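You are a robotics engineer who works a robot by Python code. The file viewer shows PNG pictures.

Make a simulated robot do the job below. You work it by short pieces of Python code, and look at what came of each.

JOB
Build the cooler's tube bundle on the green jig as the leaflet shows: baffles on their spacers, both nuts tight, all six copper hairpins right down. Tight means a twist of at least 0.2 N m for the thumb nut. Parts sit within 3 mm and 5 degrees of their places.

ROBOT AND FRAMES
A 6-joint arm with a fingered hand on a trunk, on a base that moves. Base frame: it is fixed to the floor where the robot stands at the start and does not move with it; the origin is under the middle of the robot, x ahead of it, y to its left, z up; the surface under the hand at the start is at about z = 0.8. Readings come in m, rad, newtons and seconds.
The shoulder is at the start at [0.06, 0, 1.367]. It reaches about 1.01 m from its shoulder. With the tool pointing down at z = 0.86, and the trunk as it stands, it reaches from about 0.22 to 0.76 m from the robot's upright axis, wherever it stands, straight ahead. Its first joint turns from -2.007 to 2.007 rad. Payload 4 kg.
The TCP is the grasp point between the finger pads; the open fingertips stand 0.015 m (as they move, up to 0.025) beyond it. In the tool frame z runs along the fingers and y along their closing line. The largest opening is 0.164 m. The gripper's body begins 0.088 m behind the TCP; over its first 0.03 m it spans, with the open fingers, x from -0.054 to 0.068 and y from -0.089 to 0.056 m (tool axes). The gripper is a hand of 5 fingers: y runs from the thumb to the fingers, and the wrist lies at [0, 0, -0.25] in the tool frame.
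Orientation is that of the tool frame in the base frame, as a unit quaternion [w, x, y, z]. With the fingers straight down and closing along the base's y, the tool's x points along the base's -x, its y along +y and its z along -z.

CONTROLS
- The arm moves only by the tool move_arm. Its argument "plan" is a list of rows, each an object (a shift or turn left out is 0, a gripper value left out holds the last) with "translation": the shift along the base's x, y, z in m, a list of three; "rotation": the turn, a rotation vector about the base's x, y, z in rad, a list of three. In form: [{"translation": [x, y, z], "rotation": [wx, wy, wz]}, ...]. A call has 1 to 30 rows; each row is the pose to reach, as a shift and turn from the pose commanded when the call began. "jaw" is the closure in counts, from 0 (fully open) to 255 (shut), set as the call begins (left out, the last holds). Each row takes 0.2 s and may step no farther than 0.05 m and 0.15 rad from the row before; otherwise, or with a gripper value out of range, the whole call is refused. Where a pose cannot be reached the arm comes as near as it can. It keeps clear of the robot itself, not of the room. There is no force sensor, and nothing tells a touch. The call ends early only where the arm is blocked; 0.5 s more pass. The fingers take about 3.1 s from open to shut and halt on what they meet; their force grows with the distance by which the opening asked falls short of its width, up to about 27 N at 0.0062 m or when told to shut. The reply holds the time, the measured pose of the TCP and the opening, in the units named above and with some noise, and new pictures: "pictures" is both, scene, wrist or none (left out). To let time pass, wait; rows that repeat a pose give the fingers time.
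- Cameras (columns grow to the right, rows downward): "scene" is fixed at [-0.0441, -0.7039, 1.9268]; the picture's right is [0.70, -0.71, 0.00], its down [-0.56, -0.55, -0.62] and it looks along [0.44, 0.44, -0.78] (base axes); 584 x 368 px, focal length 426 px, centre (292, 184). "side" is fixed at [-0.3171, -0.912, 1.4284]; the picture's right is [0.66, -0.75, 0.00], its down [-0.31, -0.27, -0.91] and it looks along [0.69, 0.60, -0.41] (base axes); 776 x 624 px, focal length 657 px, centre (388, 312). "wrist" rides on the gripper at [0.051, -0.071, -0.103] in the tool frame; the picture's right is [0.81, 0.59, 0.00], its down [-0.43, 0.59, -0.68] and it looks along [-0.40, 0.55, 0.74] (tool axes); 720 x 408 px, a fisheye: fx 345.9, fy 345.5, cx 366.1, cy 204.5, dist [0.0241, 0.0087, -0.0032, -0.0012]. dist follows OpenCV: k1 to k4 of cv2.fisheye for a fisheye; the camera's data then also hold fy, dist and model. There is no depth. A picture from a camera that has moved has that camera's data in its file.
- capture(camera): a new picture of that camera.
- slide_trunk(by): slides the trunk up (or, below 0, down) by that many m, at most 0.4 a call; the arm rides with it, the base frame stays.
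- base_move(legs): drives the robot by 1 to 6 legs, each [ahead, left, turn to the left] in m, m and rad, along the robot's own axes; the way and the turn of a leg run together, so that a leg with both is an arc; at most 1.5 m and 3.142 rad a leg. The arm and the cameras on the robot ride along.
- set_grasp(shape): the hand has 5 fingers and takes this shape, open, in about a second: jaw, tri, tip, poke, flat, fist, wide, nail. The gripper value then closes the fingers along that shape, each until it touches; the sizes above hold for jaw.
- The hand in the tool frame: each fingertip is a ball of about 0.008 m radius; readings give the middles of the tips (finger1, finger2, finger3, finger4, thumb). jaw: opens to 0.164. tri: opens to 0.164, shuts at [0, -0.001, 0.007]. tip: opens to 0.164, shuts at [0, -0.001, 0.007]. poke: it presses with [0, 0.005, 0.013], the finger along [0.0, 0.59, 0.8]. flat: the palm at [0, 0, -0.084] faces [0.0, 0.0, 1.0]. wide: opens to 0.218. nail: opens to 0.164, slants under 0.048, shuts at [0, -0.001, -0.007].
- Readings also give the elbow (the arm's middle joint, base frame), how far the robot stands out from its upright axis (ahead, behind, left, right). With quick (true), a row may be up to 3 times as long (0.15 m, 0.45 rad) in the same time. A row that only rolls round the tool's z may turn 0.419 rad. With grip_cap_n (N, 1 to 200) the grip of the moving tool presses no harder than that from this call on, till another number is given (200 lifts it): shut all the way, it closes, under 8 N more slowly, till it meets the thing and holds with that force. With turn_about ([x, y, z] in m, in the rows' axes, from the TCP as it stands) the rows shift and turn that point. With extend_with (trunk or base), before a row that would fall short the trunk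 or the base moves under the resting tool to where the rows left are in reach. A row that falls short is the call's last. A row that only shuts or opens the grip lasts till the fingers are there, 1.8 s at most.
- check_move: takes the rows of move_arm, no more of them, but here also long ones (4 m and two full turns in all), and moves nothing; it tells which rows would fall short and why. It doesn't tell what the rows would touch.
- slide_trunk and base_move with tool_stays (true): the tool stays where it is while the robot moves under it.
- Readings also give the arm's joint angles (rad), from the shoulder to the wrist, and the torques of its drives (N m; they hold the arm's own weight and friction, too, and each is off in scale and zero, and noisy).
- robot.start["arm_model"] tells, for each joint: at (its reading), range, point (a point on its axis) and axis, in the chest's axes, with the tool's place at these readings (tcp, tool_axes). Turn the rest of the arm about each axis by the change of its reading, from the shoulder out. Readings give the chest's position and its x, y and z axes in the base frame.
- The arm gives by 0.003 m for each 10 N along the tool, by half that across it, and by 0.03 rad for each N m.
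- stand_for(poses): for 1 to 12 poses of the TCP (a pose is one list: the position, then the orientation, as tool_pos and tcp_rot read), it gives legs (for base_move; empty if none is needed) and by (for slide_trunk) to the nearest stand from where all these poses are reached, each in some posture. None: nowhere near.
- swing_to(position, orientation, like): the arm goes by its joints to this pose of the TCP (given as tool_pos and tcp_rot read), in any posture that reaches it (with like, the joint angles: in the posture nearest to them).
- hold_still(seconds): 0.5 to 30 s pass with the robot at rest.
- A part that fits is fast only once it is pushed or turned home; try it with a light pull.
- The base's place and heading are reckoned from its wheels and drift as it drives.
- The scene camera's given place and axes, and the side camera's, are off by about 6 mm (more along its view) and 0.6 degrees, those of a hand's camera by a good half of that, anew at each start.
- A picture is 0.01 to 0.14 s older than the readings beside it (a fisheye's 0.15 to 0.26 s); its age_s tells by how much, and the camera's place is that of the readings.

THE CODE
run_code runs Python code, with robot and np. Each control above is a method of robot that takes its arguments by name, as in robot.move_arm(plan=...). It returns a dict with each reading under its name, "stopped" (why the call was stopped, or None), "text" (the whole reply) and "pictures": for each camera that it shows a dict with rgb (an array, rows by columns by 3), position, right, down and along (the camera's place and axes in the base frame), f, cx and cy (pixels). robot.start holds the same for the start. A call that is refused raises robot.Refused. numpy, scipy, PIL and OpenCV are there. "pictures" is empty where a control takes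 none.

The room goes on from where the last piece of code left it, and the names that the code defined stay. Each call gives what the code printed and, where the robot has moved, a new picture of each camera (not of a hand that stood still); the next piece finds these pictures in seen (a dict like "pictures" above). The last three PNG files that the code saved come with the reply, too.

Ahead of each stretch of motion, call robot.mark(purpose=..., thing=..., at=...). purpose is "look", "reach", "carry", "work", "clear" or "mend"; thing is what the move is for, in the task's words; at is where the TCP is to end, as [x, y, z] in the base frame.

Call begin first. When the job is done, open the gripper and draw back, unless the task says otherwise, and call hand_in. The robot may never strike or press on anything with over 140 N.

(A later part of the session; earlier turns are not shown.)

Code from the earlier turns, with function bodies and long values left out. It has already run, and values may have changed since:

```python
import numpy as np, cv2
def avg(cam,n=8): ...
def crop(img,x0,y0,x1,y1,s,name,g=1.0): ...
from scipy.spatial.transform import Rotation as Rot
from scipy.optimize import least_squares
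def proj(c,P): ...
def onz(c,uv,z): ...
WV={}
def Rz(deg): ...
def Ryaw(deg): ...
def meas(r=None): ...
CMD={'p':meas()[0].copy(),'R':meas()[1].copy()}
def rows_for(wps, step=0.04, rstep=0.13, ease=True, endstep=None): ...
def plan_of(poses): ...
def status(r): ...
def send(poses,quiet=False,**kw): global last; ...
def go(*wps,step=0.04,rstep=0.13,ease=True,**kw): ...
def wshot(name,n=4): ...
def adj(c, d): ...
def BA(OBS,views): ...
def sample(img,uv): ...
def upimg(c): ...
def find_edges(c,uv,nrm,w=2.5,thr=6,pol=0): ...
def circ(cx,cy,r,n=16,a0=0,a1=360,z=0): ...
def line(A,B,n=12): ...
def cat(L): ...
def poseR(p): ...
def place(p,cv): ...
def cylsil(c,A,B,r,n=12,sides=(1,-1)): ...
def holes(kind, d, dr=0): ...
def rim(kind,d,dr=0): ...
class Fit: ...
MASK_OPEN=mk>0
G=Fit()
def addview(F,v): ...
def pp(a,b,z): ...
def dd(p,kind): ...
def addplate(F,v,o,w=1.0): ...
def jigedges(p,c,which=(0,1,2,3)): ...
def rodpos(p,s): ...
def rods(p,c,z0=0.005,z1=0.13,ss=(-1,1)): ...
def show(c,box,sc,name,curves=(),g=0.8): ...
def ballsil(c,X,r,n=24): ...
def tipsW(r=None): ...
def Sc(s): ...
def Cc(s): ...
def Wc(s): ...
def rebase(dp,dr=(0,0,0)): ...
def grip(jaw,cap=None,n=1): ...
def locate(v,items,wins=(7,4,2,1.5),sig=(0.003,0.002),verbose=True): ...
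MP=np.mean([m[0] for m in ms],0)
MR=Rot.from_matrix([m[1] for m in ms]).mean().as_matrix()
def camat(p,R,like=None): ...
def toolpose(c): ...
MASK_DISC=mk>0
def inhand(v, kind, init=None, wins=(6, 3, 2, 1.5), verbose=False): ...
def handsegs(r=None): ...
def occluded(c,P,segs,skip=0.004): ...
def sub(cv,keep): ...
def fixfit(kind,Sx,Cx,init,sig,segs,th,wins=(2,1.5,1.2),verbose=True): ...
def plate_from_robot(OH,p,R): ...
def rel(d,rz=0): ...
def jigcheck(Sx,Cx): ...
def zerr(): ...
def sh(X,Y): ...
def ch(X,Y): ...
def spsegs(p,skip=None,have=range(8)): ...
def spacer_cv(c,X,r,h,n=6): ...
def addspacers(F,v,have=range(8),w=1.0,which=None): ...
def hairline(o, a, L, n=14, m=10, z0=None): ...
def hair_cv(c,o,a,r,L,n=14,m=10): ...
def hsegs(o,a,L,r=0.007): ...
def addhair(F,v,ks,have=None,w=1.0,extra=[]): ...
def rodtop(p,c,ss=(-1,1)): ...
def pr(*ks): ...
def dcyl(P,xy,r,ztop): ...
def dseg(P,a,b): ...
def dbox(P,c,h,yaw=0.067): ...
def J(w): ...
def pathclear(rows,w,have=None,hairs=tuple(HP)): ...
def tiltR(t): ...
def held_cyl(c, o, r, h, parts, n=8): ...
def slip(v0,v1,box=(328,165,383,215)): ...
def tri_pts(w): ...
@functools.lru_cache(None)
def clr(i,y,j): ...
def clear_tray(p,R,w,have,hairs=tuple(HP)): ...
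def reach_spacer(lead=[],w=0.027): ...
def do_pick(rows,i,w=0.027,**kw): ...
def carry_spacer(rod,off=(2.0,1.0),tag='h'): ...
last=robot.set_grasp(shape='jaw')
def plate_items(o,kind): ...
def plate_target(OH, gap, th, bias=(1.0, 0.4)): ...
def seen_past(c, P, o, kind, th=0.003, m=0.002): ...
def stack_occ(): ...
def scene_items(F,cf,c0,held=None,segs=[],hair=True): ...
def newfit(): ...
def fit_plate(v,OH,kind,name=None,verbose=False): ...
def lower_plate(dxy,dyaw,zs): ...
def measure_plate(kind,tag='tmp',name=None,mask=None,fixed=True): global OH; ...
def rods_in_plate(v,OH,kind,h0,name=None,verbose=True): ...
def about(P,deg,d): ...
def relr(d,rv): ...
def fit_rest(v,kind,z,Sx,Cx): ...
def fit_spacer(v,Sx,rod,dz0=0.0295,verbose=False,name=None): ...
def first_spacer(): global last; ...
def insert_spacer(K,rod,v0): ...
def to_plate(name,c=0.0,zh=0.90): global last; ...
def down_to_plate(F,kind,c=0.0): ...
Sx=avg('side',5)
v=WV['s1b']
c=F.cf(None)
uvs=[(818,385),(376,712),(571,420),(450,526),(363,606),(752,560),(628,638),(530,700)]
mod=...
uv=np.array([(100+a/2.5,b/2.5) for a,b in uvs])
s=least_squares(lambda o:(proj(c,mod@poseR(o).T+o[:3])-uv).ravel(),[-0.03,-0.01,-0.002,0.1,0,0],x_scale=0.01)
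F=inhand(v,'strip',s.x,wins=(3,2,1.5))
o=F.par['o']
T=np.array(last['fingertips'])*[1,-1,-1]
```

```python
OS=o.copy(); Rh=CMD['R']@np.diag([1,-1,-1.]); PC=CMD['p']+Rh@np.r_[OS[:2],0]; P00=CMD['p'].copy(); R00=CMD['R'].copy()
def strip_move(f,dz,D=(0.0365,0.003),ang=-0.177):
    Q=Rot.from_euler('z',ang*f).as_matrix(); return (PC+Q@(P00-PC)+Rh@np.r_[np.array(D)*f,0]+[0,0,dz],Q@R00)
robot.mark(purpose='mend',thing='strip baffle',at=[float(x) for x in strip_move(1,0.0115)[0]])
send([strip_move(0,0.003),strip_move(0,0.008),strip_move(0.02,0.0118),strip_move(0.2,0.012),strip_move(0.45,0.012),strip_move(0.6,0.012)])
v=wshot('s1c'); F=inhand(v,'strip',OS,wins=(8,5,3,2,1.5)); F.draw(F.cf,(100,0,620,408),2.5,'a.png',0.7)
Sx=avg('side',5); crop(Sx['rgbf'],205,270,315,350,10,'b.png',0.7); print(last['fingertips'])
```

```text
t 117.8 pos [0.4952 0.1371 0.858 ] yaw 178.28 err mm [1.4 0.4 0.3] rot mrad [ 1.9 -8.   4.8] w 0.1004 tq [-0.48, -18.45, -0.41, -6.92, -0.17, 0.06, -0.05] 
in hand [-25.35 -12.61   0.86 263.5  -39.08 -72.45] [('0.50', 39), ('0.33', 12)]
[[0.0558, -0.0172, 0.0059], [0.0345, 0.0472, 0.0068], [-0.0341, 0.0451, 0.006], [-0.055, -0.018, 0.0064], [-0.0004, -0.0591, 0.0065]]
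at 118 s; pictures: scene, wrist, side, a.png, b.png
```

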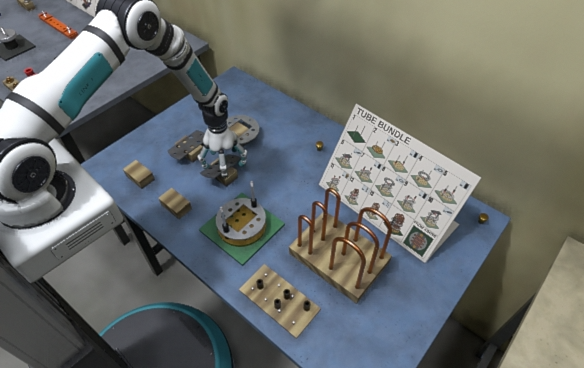

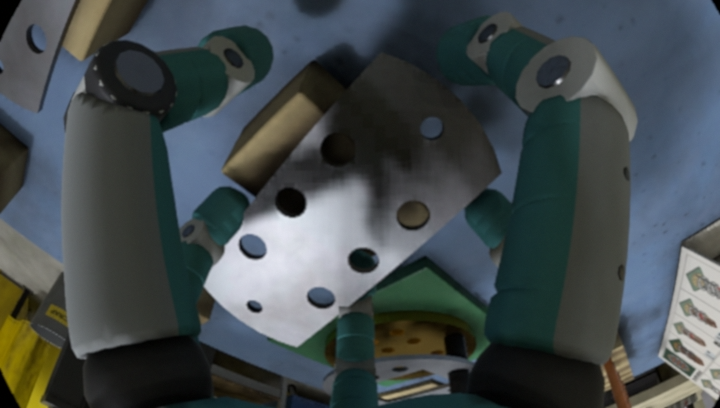

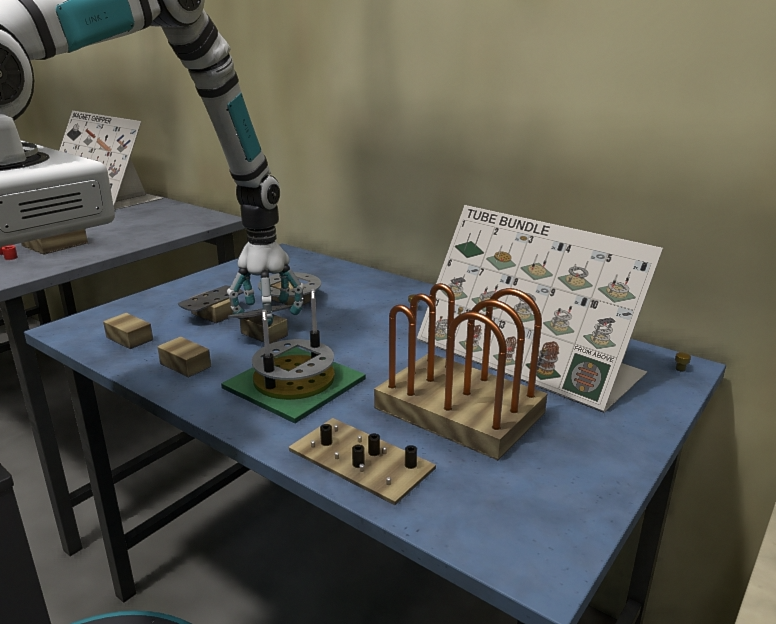

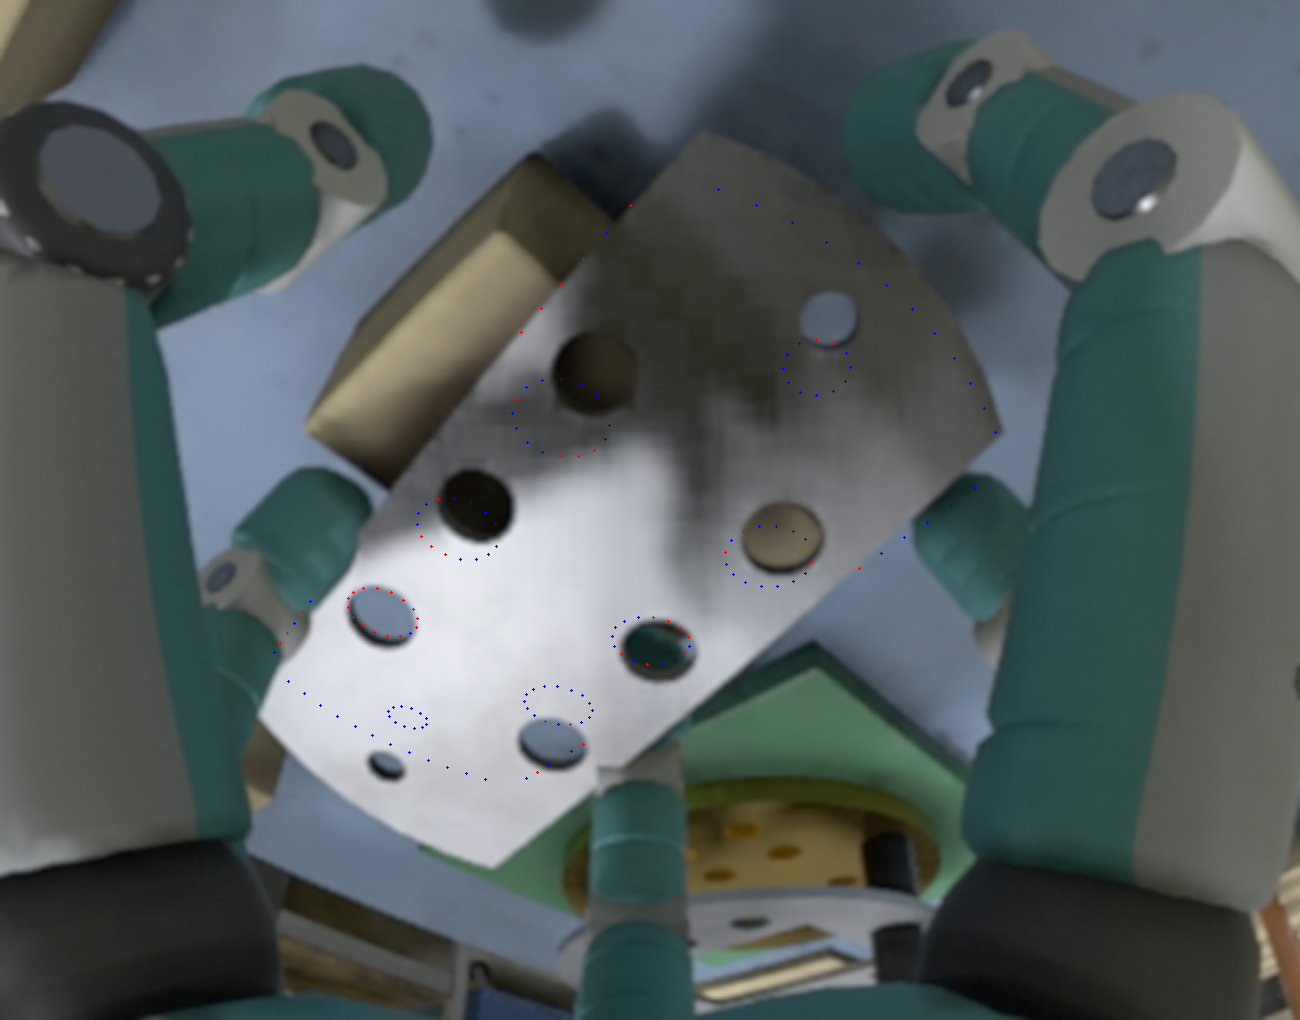

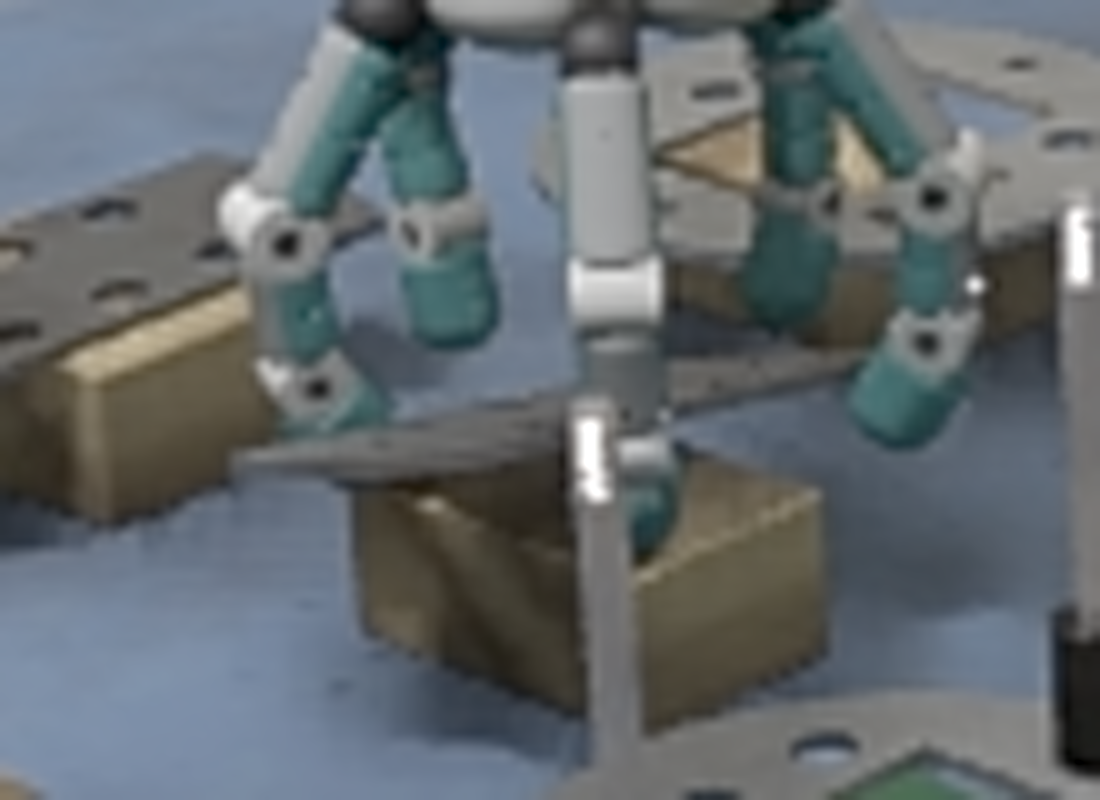

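```python
def pnp(v,uvs,x0,box=(100,0),sc=2.5):
    c=dict(v); c['position']=np.diag([1,-1,-1.])@MP; c['right'],c['down'],c['along']=MR@np.diag([1,-1,-1.]); c=adj(c,G.par['W'])
    uv=np.array([(box[0]+a/sc,box[1]+b/sc) for a,b in uvs])
    s=least_squares(lambda o:(proj(c,mod@poseR(o).T+o[:3])-uv).ravel(),x0,x_scale=0.01); print(s.x*1e3,np.abs(s.fun).max()); return s.x
x=pnp(v,[(829,319),(386,765),(596,372),(476,505),(382,615),(782,537),(658,650),(552,743)],[-0.03,-0.01,0,0.25,0,0.1])
F=inhand(v,'strip',x,wins=(3,2,1.5)); o=F.par['o']; F.draw(F.cf,(100,0,620,408),2.5,'a.png',0.7)
T=np.array(last['fingertips'])*[1,-1,-1]
print('tips in strip frame',(T-o[:3])@poseR(o))
ow=plate_from_robot(o,*meas()); BL=np.r_[G.par['strip1'][:2],0.839]; Rb=Rz(3.87)
print('strip world',ow*1e3,'rel block',Rb.T@(ow[:3]-BL)*1e3)
print('tips rel block',(tipsW()-BL)@Rb*1e3)
print('underside corners rel block',((np.array([(a*0.0675,b*0.0325,-0.004) for a in (1,-1) for b in (1,-1)]+[(0.03,0.0325,-0.004),(0.03,-0.0325,-0.004)])@poseR(ow).T+ow[:3])-BL)@Rb*1e3)
```

```text
[ -22.8858  -12.5813   -0.0048  218.3651 -295.2645  151.7236] 0.4972150857981319
in hand [ -22.82  -12.53    0.68  221.62 -292.57  144.15] [('0.15', 116), ('0.45', 37)]
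tips in strip frame [[ 0.0825  0.0108  0.0134]
 [ 0.05   -0.0443 -0.0089]
 [-0.0157 -0.0262 -0.0173]
 [-0.0237  0.0381 -0.0025]
 [ 0.0366  0.0637  0.017 ]]
strip world [ 472.0129  125.2611  858.4681  165.4146 -284.2927  148.6237] rel block [-1.3672 -2.3637 19.4681]
tips rel block [[ 79.8219  19.5748  13.5813]
 [ 52.36   -42.4433  12.3751]
 [-15.7137 -33.6732  12.6329]
 [-30.3658  31.1628  12.2001]
 [ 27.976   66.7498  12.6223]]
underside corners rel block [[ 60.2012  32.6017  -5.3361]
 [ 67.9338 -29.8308  11.0161]
 [-71.9851  22.9518  20.3283]
 [-64.2525 -39.4807  36.6805]
 [ 23.4828  29.9212   1.7929]
 [ 31.2154 -32.5113  18.1451]]
at 118 s; pictures: a.png
```

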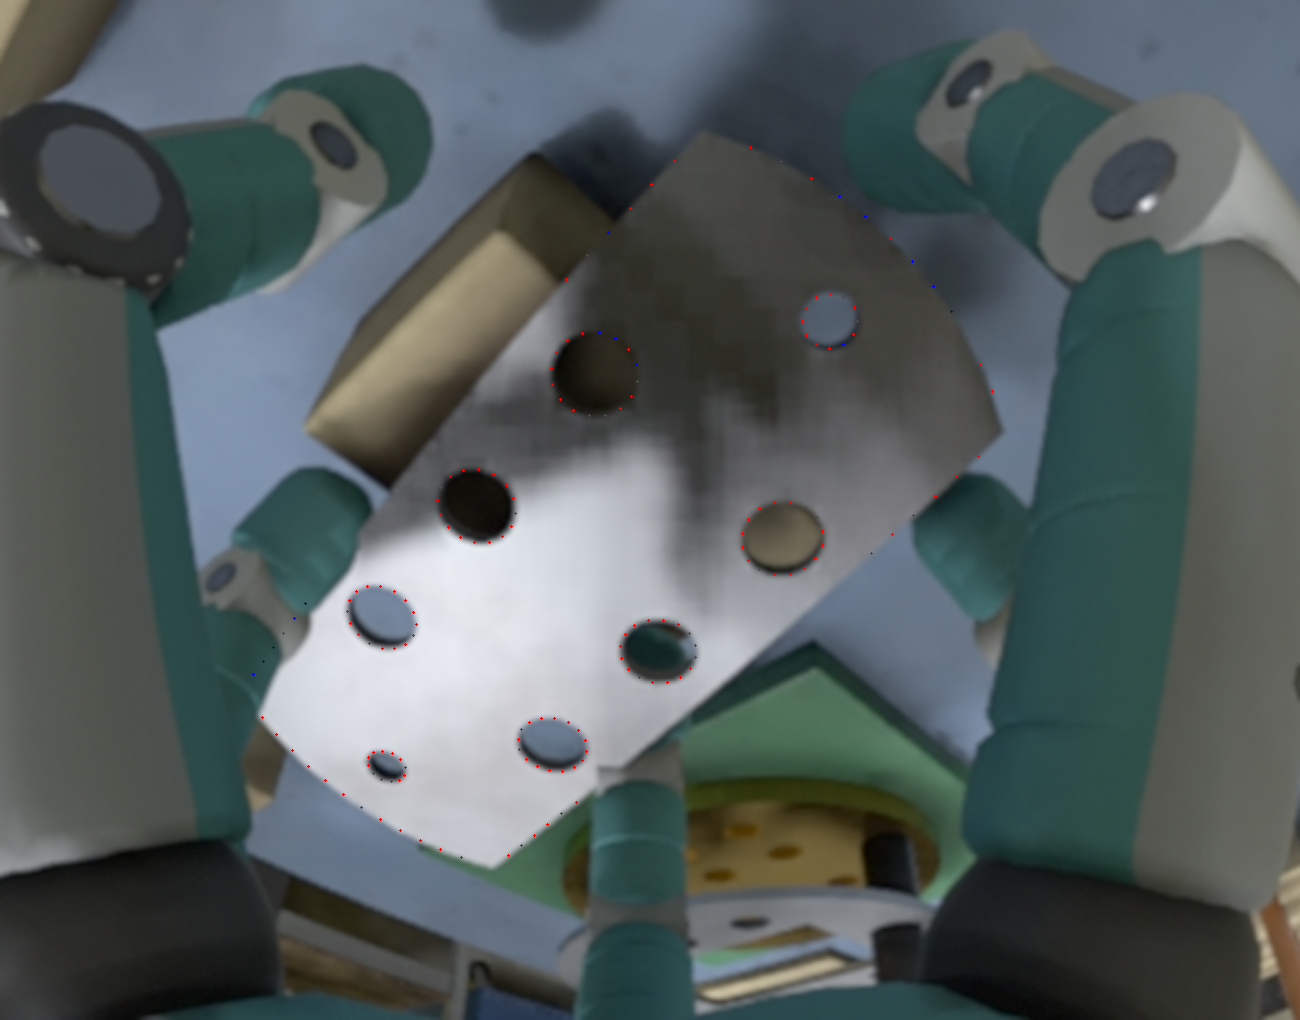

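```python
send([rel((0,0,-2.5))])
grip(J(0.15))
v=wshot('s1d'); v['mask']=MASK_DISC
Sx=avg('side',5); crop(Sx['rgbf'],205,270,315,350,10,'b.png',0.7); crop(v['rgbf'],100,0,620,408,2.5,'a.png',0.7)
```

```text
t 118.6 pos [0.4934 0.1395 0.8561] yaw 178.28 err mm [-0.4  2.8  0.9] rot mrad [-0.  -2.   4.8] w 0.1006 tq [-0.75, -16.35, -0.37, -6.12, -0.02, 0.27, -0.05] 
t 120.2 pos [0.494  0.1394 0.8541] yaw 178.17 err mm [ 0.2  2.7 -1.1] rot mrad [-2.  -2.   2.8] w 0.1516 tq [-0.04, -18.27, -0.18, -6.56, -0.01, 0.03, -0.06] 
tips [[0.0788, -0.0259, 0.0072], [0.0487, 0.067, 0.0074], [-0.0485, 0.0667, 0.0076], [-0.0788, -0.0247, 0.0061], [0.0003, -0.0828, 0.0067]] radii [0.0829 0.0828 0.0825 0.0826 0.0828]
at 120 s; pictures: scene, wrist, side, b.png, a.png
```

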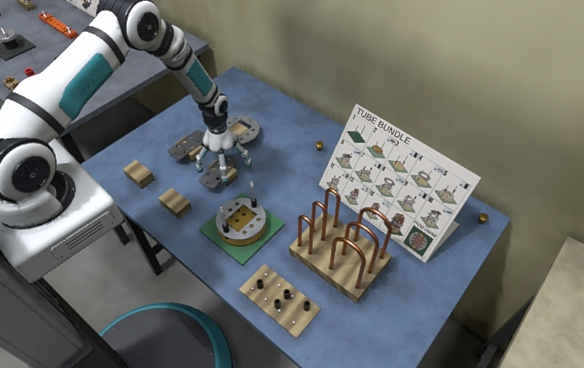

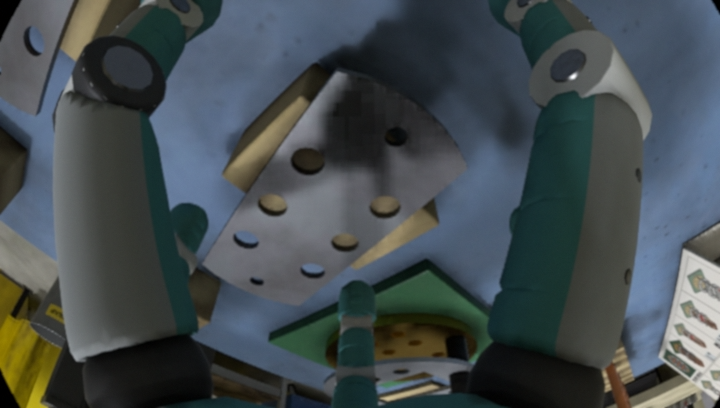

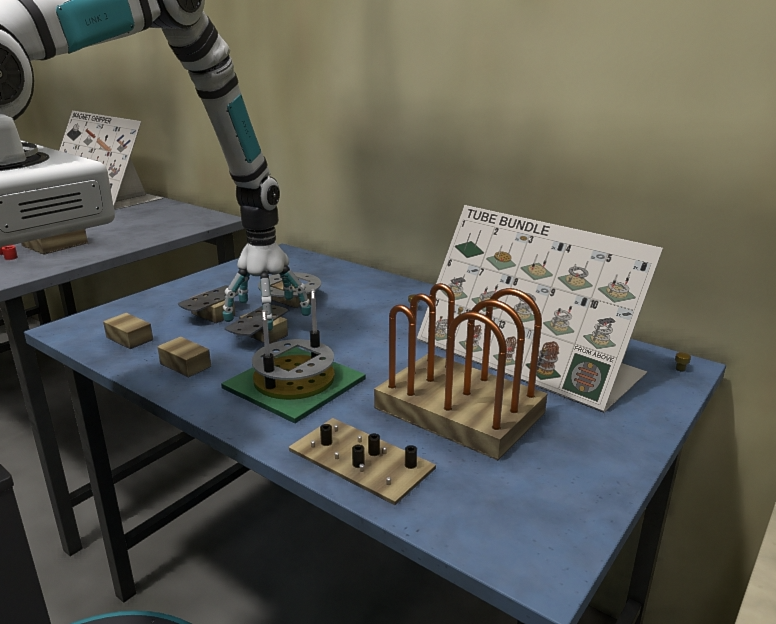

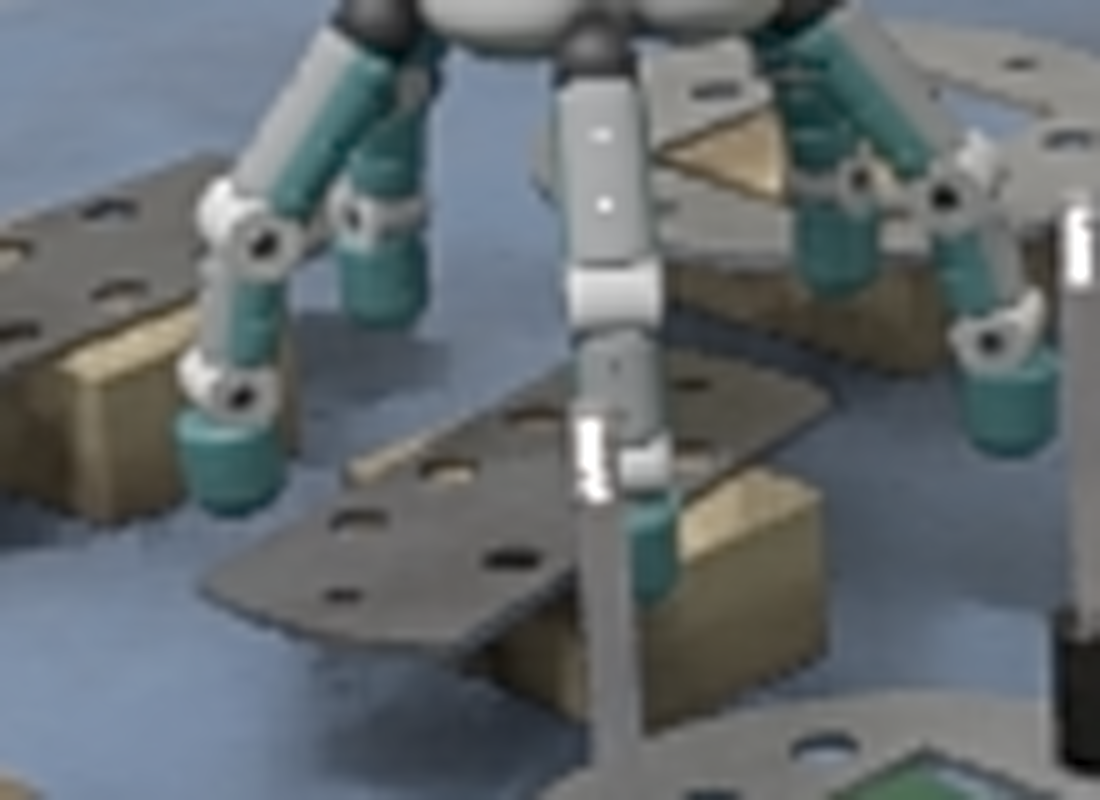

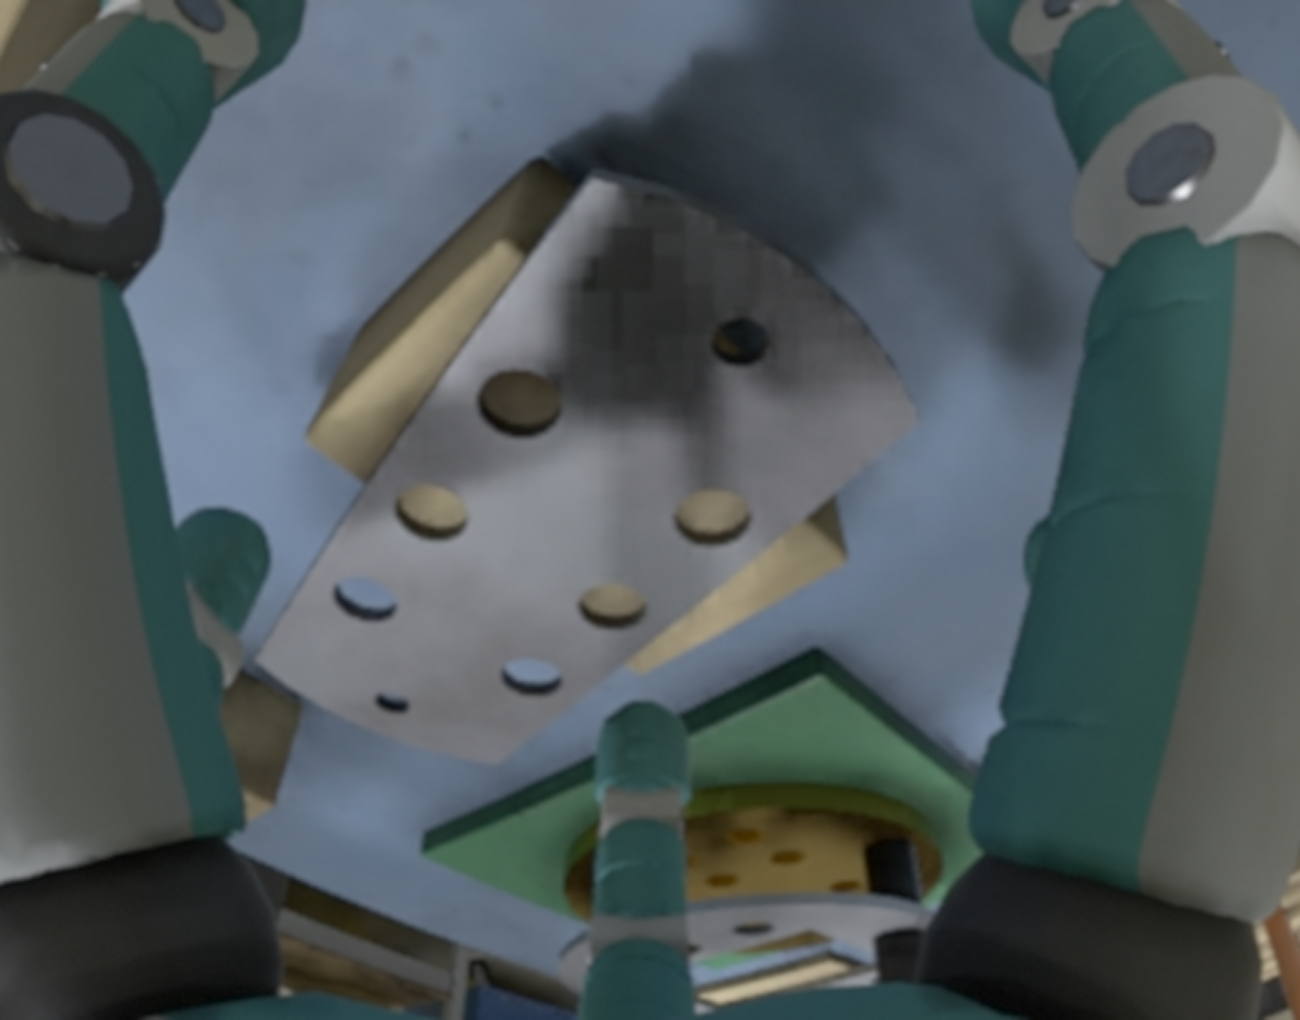

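```python
x=pnp(v,[(740,340),(393,702),(520,402),(432,511),(365,597),(712,516),(612,605),(531,675)],[-0.035,-0.01,-0.011,0.3,0,0])
F=inhand(v,'strip',x,wins=(3,2,1.5)); o=F.par['o']
ow=plate_from_robot(o,*meas()); print('strip world',ow*1e3,'rel block',Rb.T@(ow[:3]-BL)*1e3,np.degrees(ow[3]))
Cx=avg('scene',6); K=fixfit('strip',Sx,Cx,np.r_[ow[:4],0,0],[.002,.002,.002,.01,.003,.003],handsegs(),0.004,verbose=False); print(K.par['o']*1e3)
SW=(ow[:4]+K.par['o'][:4])/2
def sd_strip(P):
    x,y=np.abs(P[0]),np.abs(P[1]); 
    if y<=0.0325/0.0676*x: d=np.hypot(x,y)-0.075; return d if d>0 else max(d,y-0.0325)
    if x<=0.0676: return y-0.0325
    return np.hypot(x-0.0676,y-0.0325)
def sd_block(Pw,B=BL): q=np.abs(Rb.T[:2,:2]@(Pw-B[:2]))-[0.0272,0.0445]; return np.linalg.norm(np.maximum(q,0))+min(q.max(),0)
def tri_on_strip(SW,gam,thumb_end,B=BL,verbose=True):
    # thumb on the end thumb_end(-1/+1); returns TCP xy, yaw, contact radius
    g=np.radians(gam); R=0.0405/np.sin(np.radians(36))/np.cos(g); b=-R*np.sin(g)*np.cos(np.radians(36)); ty=b-R*np.sin(g); a=-np.sqrt(0.083**2-ty**2)+R*np.cos(g)
    Q=Rot.from_euler('z',SW[3]+(0 if thumb_end<0 else np.pi)).as_matrix()[:2,:2]; xy=SW[:2]+Q@[a,b]
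    tips=lambda r:[xy+Q@(r*np.array([np.cos(g+t),np.sin(g+t)])) for t in np.radians([180,36,-36])]
    dA=abs(np.cross([np.cos(g),np.sin(g),0],[-0.06-a,-b,0])[2])
    if verbose: print(gam,thumb_end,'R %.4f a,b %.4f %.4f'%(R,a,b),'block clearance at touch',np.round([sd_block(t,B)*1e3 for t in tips(R)],1),'squeezed',np.round([sd_block(t,B)*1e3 for t in tips(R-0.007)],1),'rod-thumb %.1f'%(dA*1e3))
    return xy,np.degrees(SW[3])+gam-90+(0 if thumb_end<0 else -180),R
for e in (-1,1):
    for gam in (-10,-5,0,5,10): tri_on_strip(SW,gam,e)
print(last['text'])
```

```text
[-36.1736 -13.8208 -12.8978 276.7388  -0.468    9.2877] 0.43556415827271167
in hand [-35.9  -13.63 -11.9  279.07  -0.46   1.85] [('0.11', 115), ('0.44', 37)]
strip world [457.7017 126.9001 842.1554 247.0713  -2.4295  -0.1045] rel block [-15.5352   0.2374   3.1554] 14.156144255387751
[457.1805 125.1724 843.2061 242.8825   0.0345   0.6447]
-10 -1 R 0.0700 a,b -0.0111 0.0098 block clearance at touch [71.3  4.   1. ] squeezed [64.3 -0.2 -4.7] rod-thumb 18.2
-5 -1 R 0.0692 a,b -0.0134 0.0049 block clearance at touch [71.6  2.9  2.3] squeezed [64.6 -1.7 -3.7] rod-thumb 8.9
0 -1 R 0.0689 a,b -0.0141 -0.0000 block clearance at touch [70.4  2.1  5.1] squeezed [63.5 -2.9 -1.2] rod-thumb 0.0
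5 -1 R 0.0692 a,b -0.0134 -0.0049 block clearance at touch [67.7  1.6  9.3] squeezed [61.  -3.8  2.7] rod-thumb 8.9
10 -1 R 0.0700 a,b -0.0111 -0.0098 block clearance at touch [63.6  1.4 15. ] squeezed [57.  -4.4  8.3] rod-thumb 18.2
-10 1 R 0.0700 a,b -0.0111 0.0098 block clearance at touch [39.6 32.8 32.7] squeezed [32.6 26.8 27. ] rod-thumb 18.2
-5 1 R 0.0692 a,b -0.0134 0.0049 block clearance at touch [39.9 27.  34. ] squeezed [32.9 21.4 28. ] rod-thumb 8.9
0 1 R 0.0689 a,b -0.0141 -0.0000 block clearance at touch [38.6 22.7 36.8] squeezed [31.8 17.6 30.5] rod-thumb 0.0
5 1 R 0.0692 a,b -0.0134 -0.0049 block clearance at touch [36.  19.9 41. ] squeezed [29.3 15.3 34.4] rod-thumb 8.9
10 1 R 0.0700 a,b -0.0111 -0.0098 block clearance at touch [31.8 18.6 46.7] squeezed [25.3 14.5 40. ] rod-thumb 18.2
time_s: 120.2
tool_pos: [0.494, 0.1394, 0.8541]
tcp_rot: [0.001, 1.0, -0.016, 0.001]
gripper_width: 0.1516
shape: jaw
fingertips: [[0.0788, -0.0259, 0.0072], [0.0487, 0.067, 0.0074], [-0.0485, 0.0667, 0.0076], [-0.0788, -0.0247, 0.0061], [0.0003, -0.0828, 0.0067]]
joint angles: [-0.257, 1.19, 0.0, 1.543, 0.0, 0.403, 1.857]
joint torques: [-0.04, -18.27, -0.18, -6.56, -0.01, 0.03, -0.06]
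elbow: [0.301, 0.0882, 1.4659]
joints allow a turn about the tool's z of: [1.047, -4.887]
trunk travel left (down, up): [-0.895, 0.095]
robot x, y, heading: [-0.088, -0.0007, 0.002]
stands out: [0.677, 0.317, 0.308, 0.308]
chest position: [-0.0877, 0.0021, 1.367]
chest axes: [[1.0, 0.0001, -0.002], [-0.0001, 1.0, -0.0015], [0.002, 0.0015, 1.0]]
at 120 s; pictures: none, as the robot has not moved
```

```python
xy,psi,Rc=tri_on_strip(SW,12,1); xy=xy+0.003*np.array([np.cos(SW[3]),np.sin(SW[3])]); print(xy,psi)
robot.mark(purpose='mend',thing='strip baffle',at=[float(xy[0]),float(xy[1]),0.8475])
rows=rows_for([(CMD['p']+[0,0,0.02],CMD['R'],0.02),(np.r_[xy-[0.0008,0.001],0.89],Ryaw(psi))],step=0.03,rstep=0.14)
t=robot.check_move(plan=plan_of(rows))['text']; print(t); assert 'every row' in t
send(rows,jaw=0)
last=robot.set_grasp(shape='tri'); status(last); print(last['joint angles'],last['fingertips'])
mk=np.zeros((408,720),np.uint8)
for poly in ([(125,0),(210,0),(184,40),(182,115),(172,130),(180,200),(204,330),(220,408),(55,408),(58,120),(85,50)],[(556,0),(660,0),(684,125),(668,200),(650,345),(608,408),(462,408),(490,330),(512,220),(540,110),(535,60)],[(335,282),(380,282),(384,408),(328,408)]):
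    cv2.fillPoly(mk,[np.int32(poly)],1)
MASK_TRIOPEN=mk>0
def rel_to_hand(W4,p,R):
    Rh=R@np.diag([1,-1,-1.]); return np.r_[Rh.T@(W4[:3]-p),W4[3]-np.arctan2(Rh[1,0],Rh[0,0]),0,0]
v=wshot('s1e'); v['mask']=MASK_TRIOPEN
F=inhand(v,'strip',rel_to_hand(SW,*meas()),wins=(8,5,3,2,1.5)); F.draw(F.cf,(100,0,620,408),2.5,'a.png',0.7)
ow=plate_from_robot(F.par['o'],*meas()); print(ow*1e3,SW*1e3)
```

```text
12 1 R 0.0704 a,b -0.0098 -0.0118 block clearance at touch [29.7 18.5 49.5] squeezed [23.2 14.6 42.7] rod-thumb 22.0
[0.4669 0.1406] -243.96385547430404
every row is in reach
fingertips at the last pose, as now bent (base frame): [[0.525, 0.081, 0.883], [0.428, 0.067, 0.883], [0.385, 0.155, 0.883], [0.454, 0.222, 0.884], [0.541, 0.177, 0.883]]
t 122.5 pos [0.467  0.1397 0.8888] yaw 115.99 err mm [ 0.9  0.1 -1.2] rot mrad [ 0.6 -2.8 -0.8] w 0.1637 tq [-0.26, -16.99, -0.5, -6.93, 0.13, -0.11, -0.06] 
t 123.4 pos [0.4668 0.1397 0.8886] yaw 116.15 err mm [ 0.7  0.1 -1.4] rot mrad [-1.1 -1.7  1.9] w 0.1638 tq [-0.11, -17.83, -0.64, -6.36, -0.07, -0.03, -0.08] 
[-0.272, 1.07, 0.0, 1.695, 0.002, 0.374, 2.957] [[0.1111, -0.0359, -0.0093], [0.053, 0.0723, 0.006], [-0.0528, 0.0723, 0.0064], [-0.1089, -0.0341, -0.007], [0.0002, -0.0904, 0.0065]]
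in hand [   8.79  -15.63  -46.57 1362.24    2.07   -0.2 ] [('0.13', 115), ('0.37', 39)]
[456.7225 124.8727 842.0269 247.8027  -0.3267  -3.6456] [457.4411 126.0363 842.6807 244.9769]
at 123 s; pictures: scene, wrist, side, a.png
```

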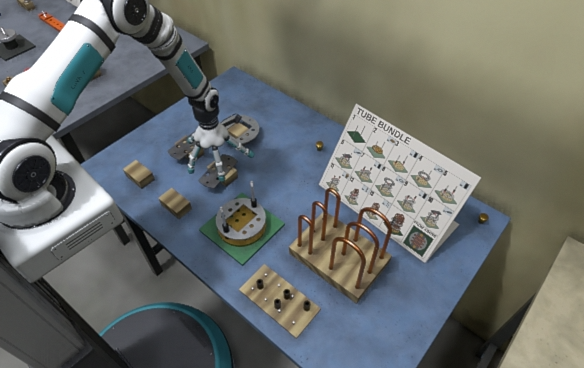

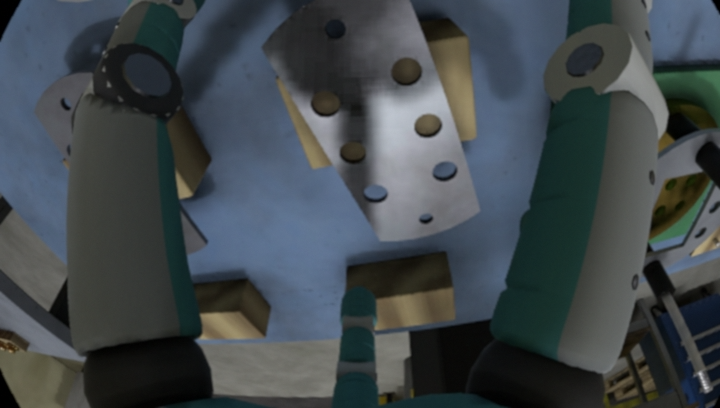

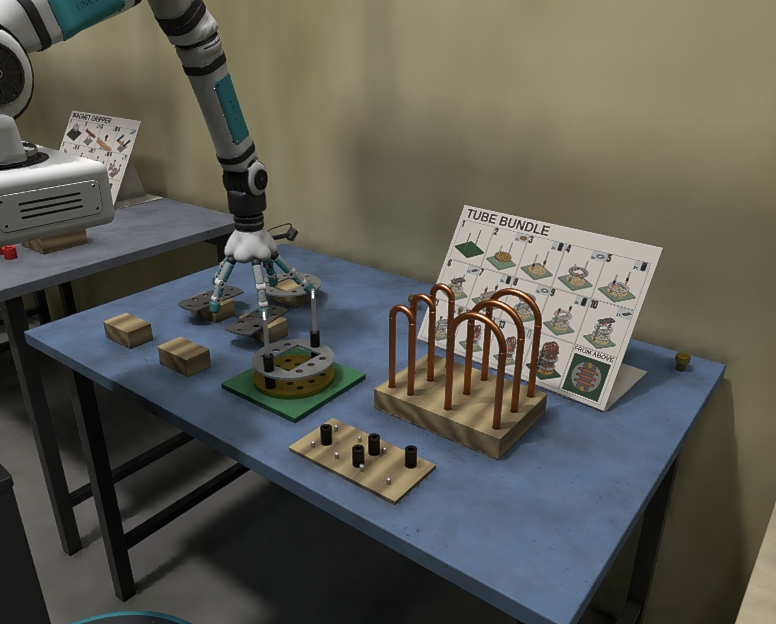

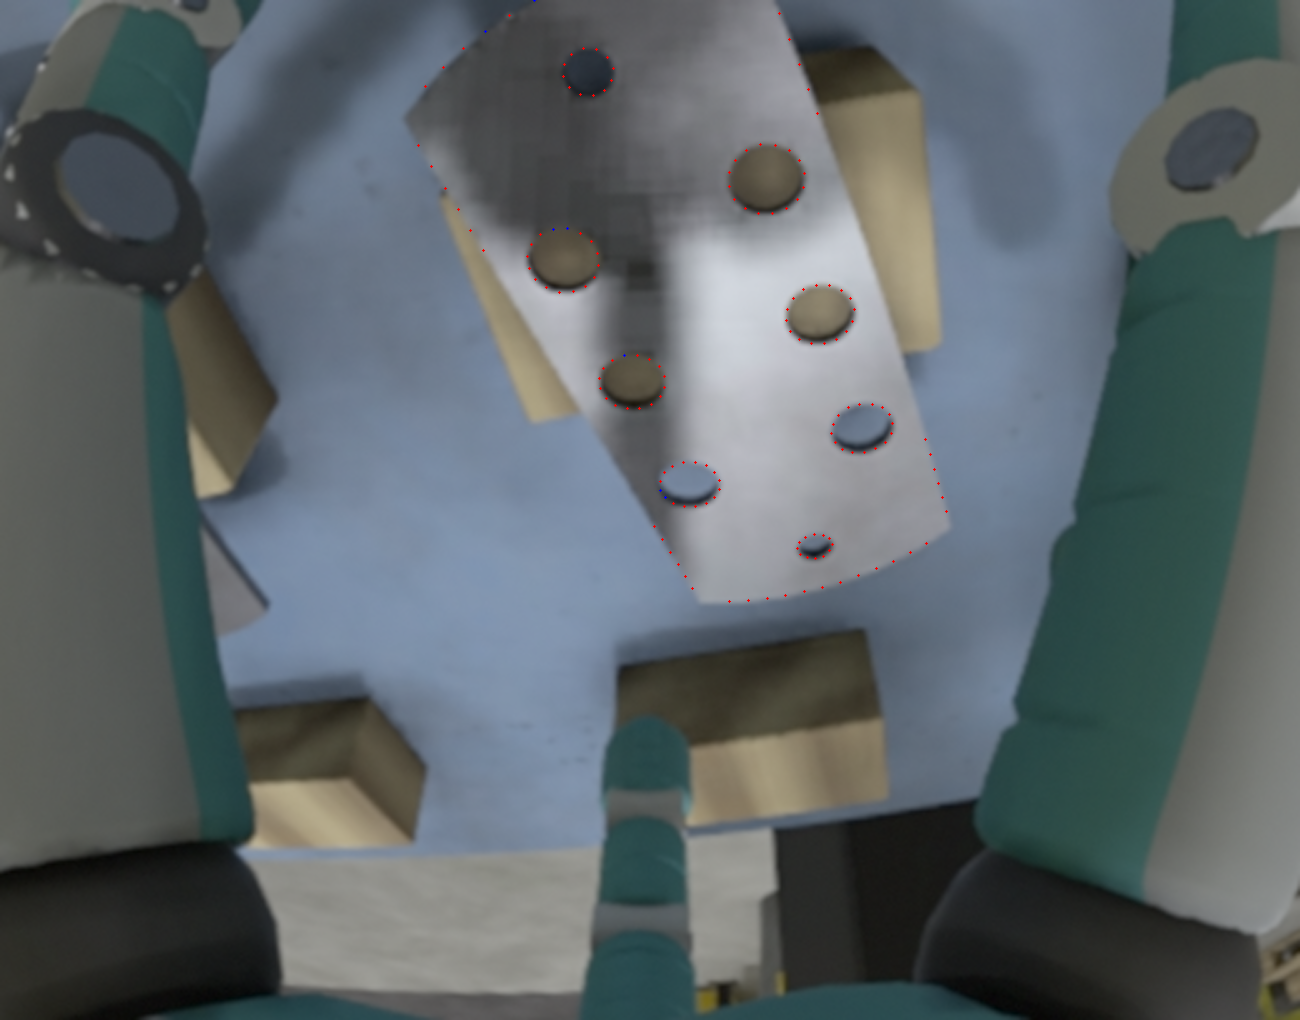

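```python
def down_to(F,want,kind,mask,**kw):
    o=F.par['o']; Rh=CMD['R']@np.diag([1,-1,-1.]); T=CMD['p']+Rh@(o[:3]-np.array(want[:3])); R=CMD['R']
    go((T+[0,0,0.008],R),(T,R,0.008),step=0.02,**kw)
    v=wshot('tmp'); v['mask']=mask
    return inhand(v,kind,np.r_[want[:3],o[3],0,0],wins=(6,4,3,2,1.5))
WANT=np.array([0.0089,-0.015,-0.0045])
F=down_to(F,WANT,'strip',MASK_TRIOPEN,jaw=J(0.142)); o=F.par['o']; print((o[:3]-WANT)*1e3,last['fingertips'])
assert np.abs(o[:2]-WANT[:2]).max()<0.0016 and abs(o[2]-WANT[2])<0.0013
grip(J(0.108))
v=wshot('s1f'); F=inhand(v,'strip',o,wins=(8,5,3,2,1.5)); F.draw(F.cf,(100,0,620,408),2.5,'a.png',0.7); o=F.par['o']
T=np.array(last['fingertips'])*[1,-1,-1]; print('tips in strip frame',(T-o[:3])@poseR(o))
Sx=avg('side',5); crop(Sx['rgbf'],205,270,315,350,10,'b.png',0.7)
```

```text
t 124.8 pos [0.4673 0.142  0.8468] yaw 116.15 err mm [ 1.8  2.6 -1.1] rot mrad [-1.1 -1.7  1.9] w 0.1392 tq [0.18, -18.17, -0.55, -5.58, -0.03, -0.1, -0.09] 
in hand [   9.55  -16.53   -4.57 1362.17    2.59    2.82] [('0.14', 113), ('0.68', 39)]
[ 0.6474 -1.5298 -0.067 ] [[0.1099, -0.0361, -0.0075], [0.0436, 0.0607, 0.0084], [-0.0432, 0.061, 0.0081], [-0.1123, -0.0369, -0.0096], [0.0004, -0.0745, 0.0079]]
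t 126.3 pos [0.4664 0.1414 0.8464] yaw 115.99 err mm [ 0.9  2.  -1.5] rot mrad [ 0.   0.  -0.8] w 0.0845 tq [-0.81, -19.09, -0.42, -7.96, -0.18, -0.91, -0.24] 
tips [[0.1001, -0.0334, 0.0002], [0.0389, 0.0466, 0.0062], [-0.0354, 0.0307, 0.0048], [-0.1022, -0.033, -0.0018], [-0.0007, -0.0425, 0.003]] radii [0.1055 0.0607 0.0469 0.1074 0.0425]
in hand [  11.14  -15.74   -2.46 1390.58    5.04   10.88] [('0.13', 22), ('0.83', 8)]
tips in strip frame [[ 0.0643 -0.0787  0.003 ]
 [-0.0254 -0.0329 -0.0033]
 [-0.0231  0.0431 -0.0028]
 [ 0.0276  0.1203  0.0028]
 [ 0.0552  0.0221 -0.001 ]]
at 126 s; pictures: scene, wrist, side, a.png, b.png
```

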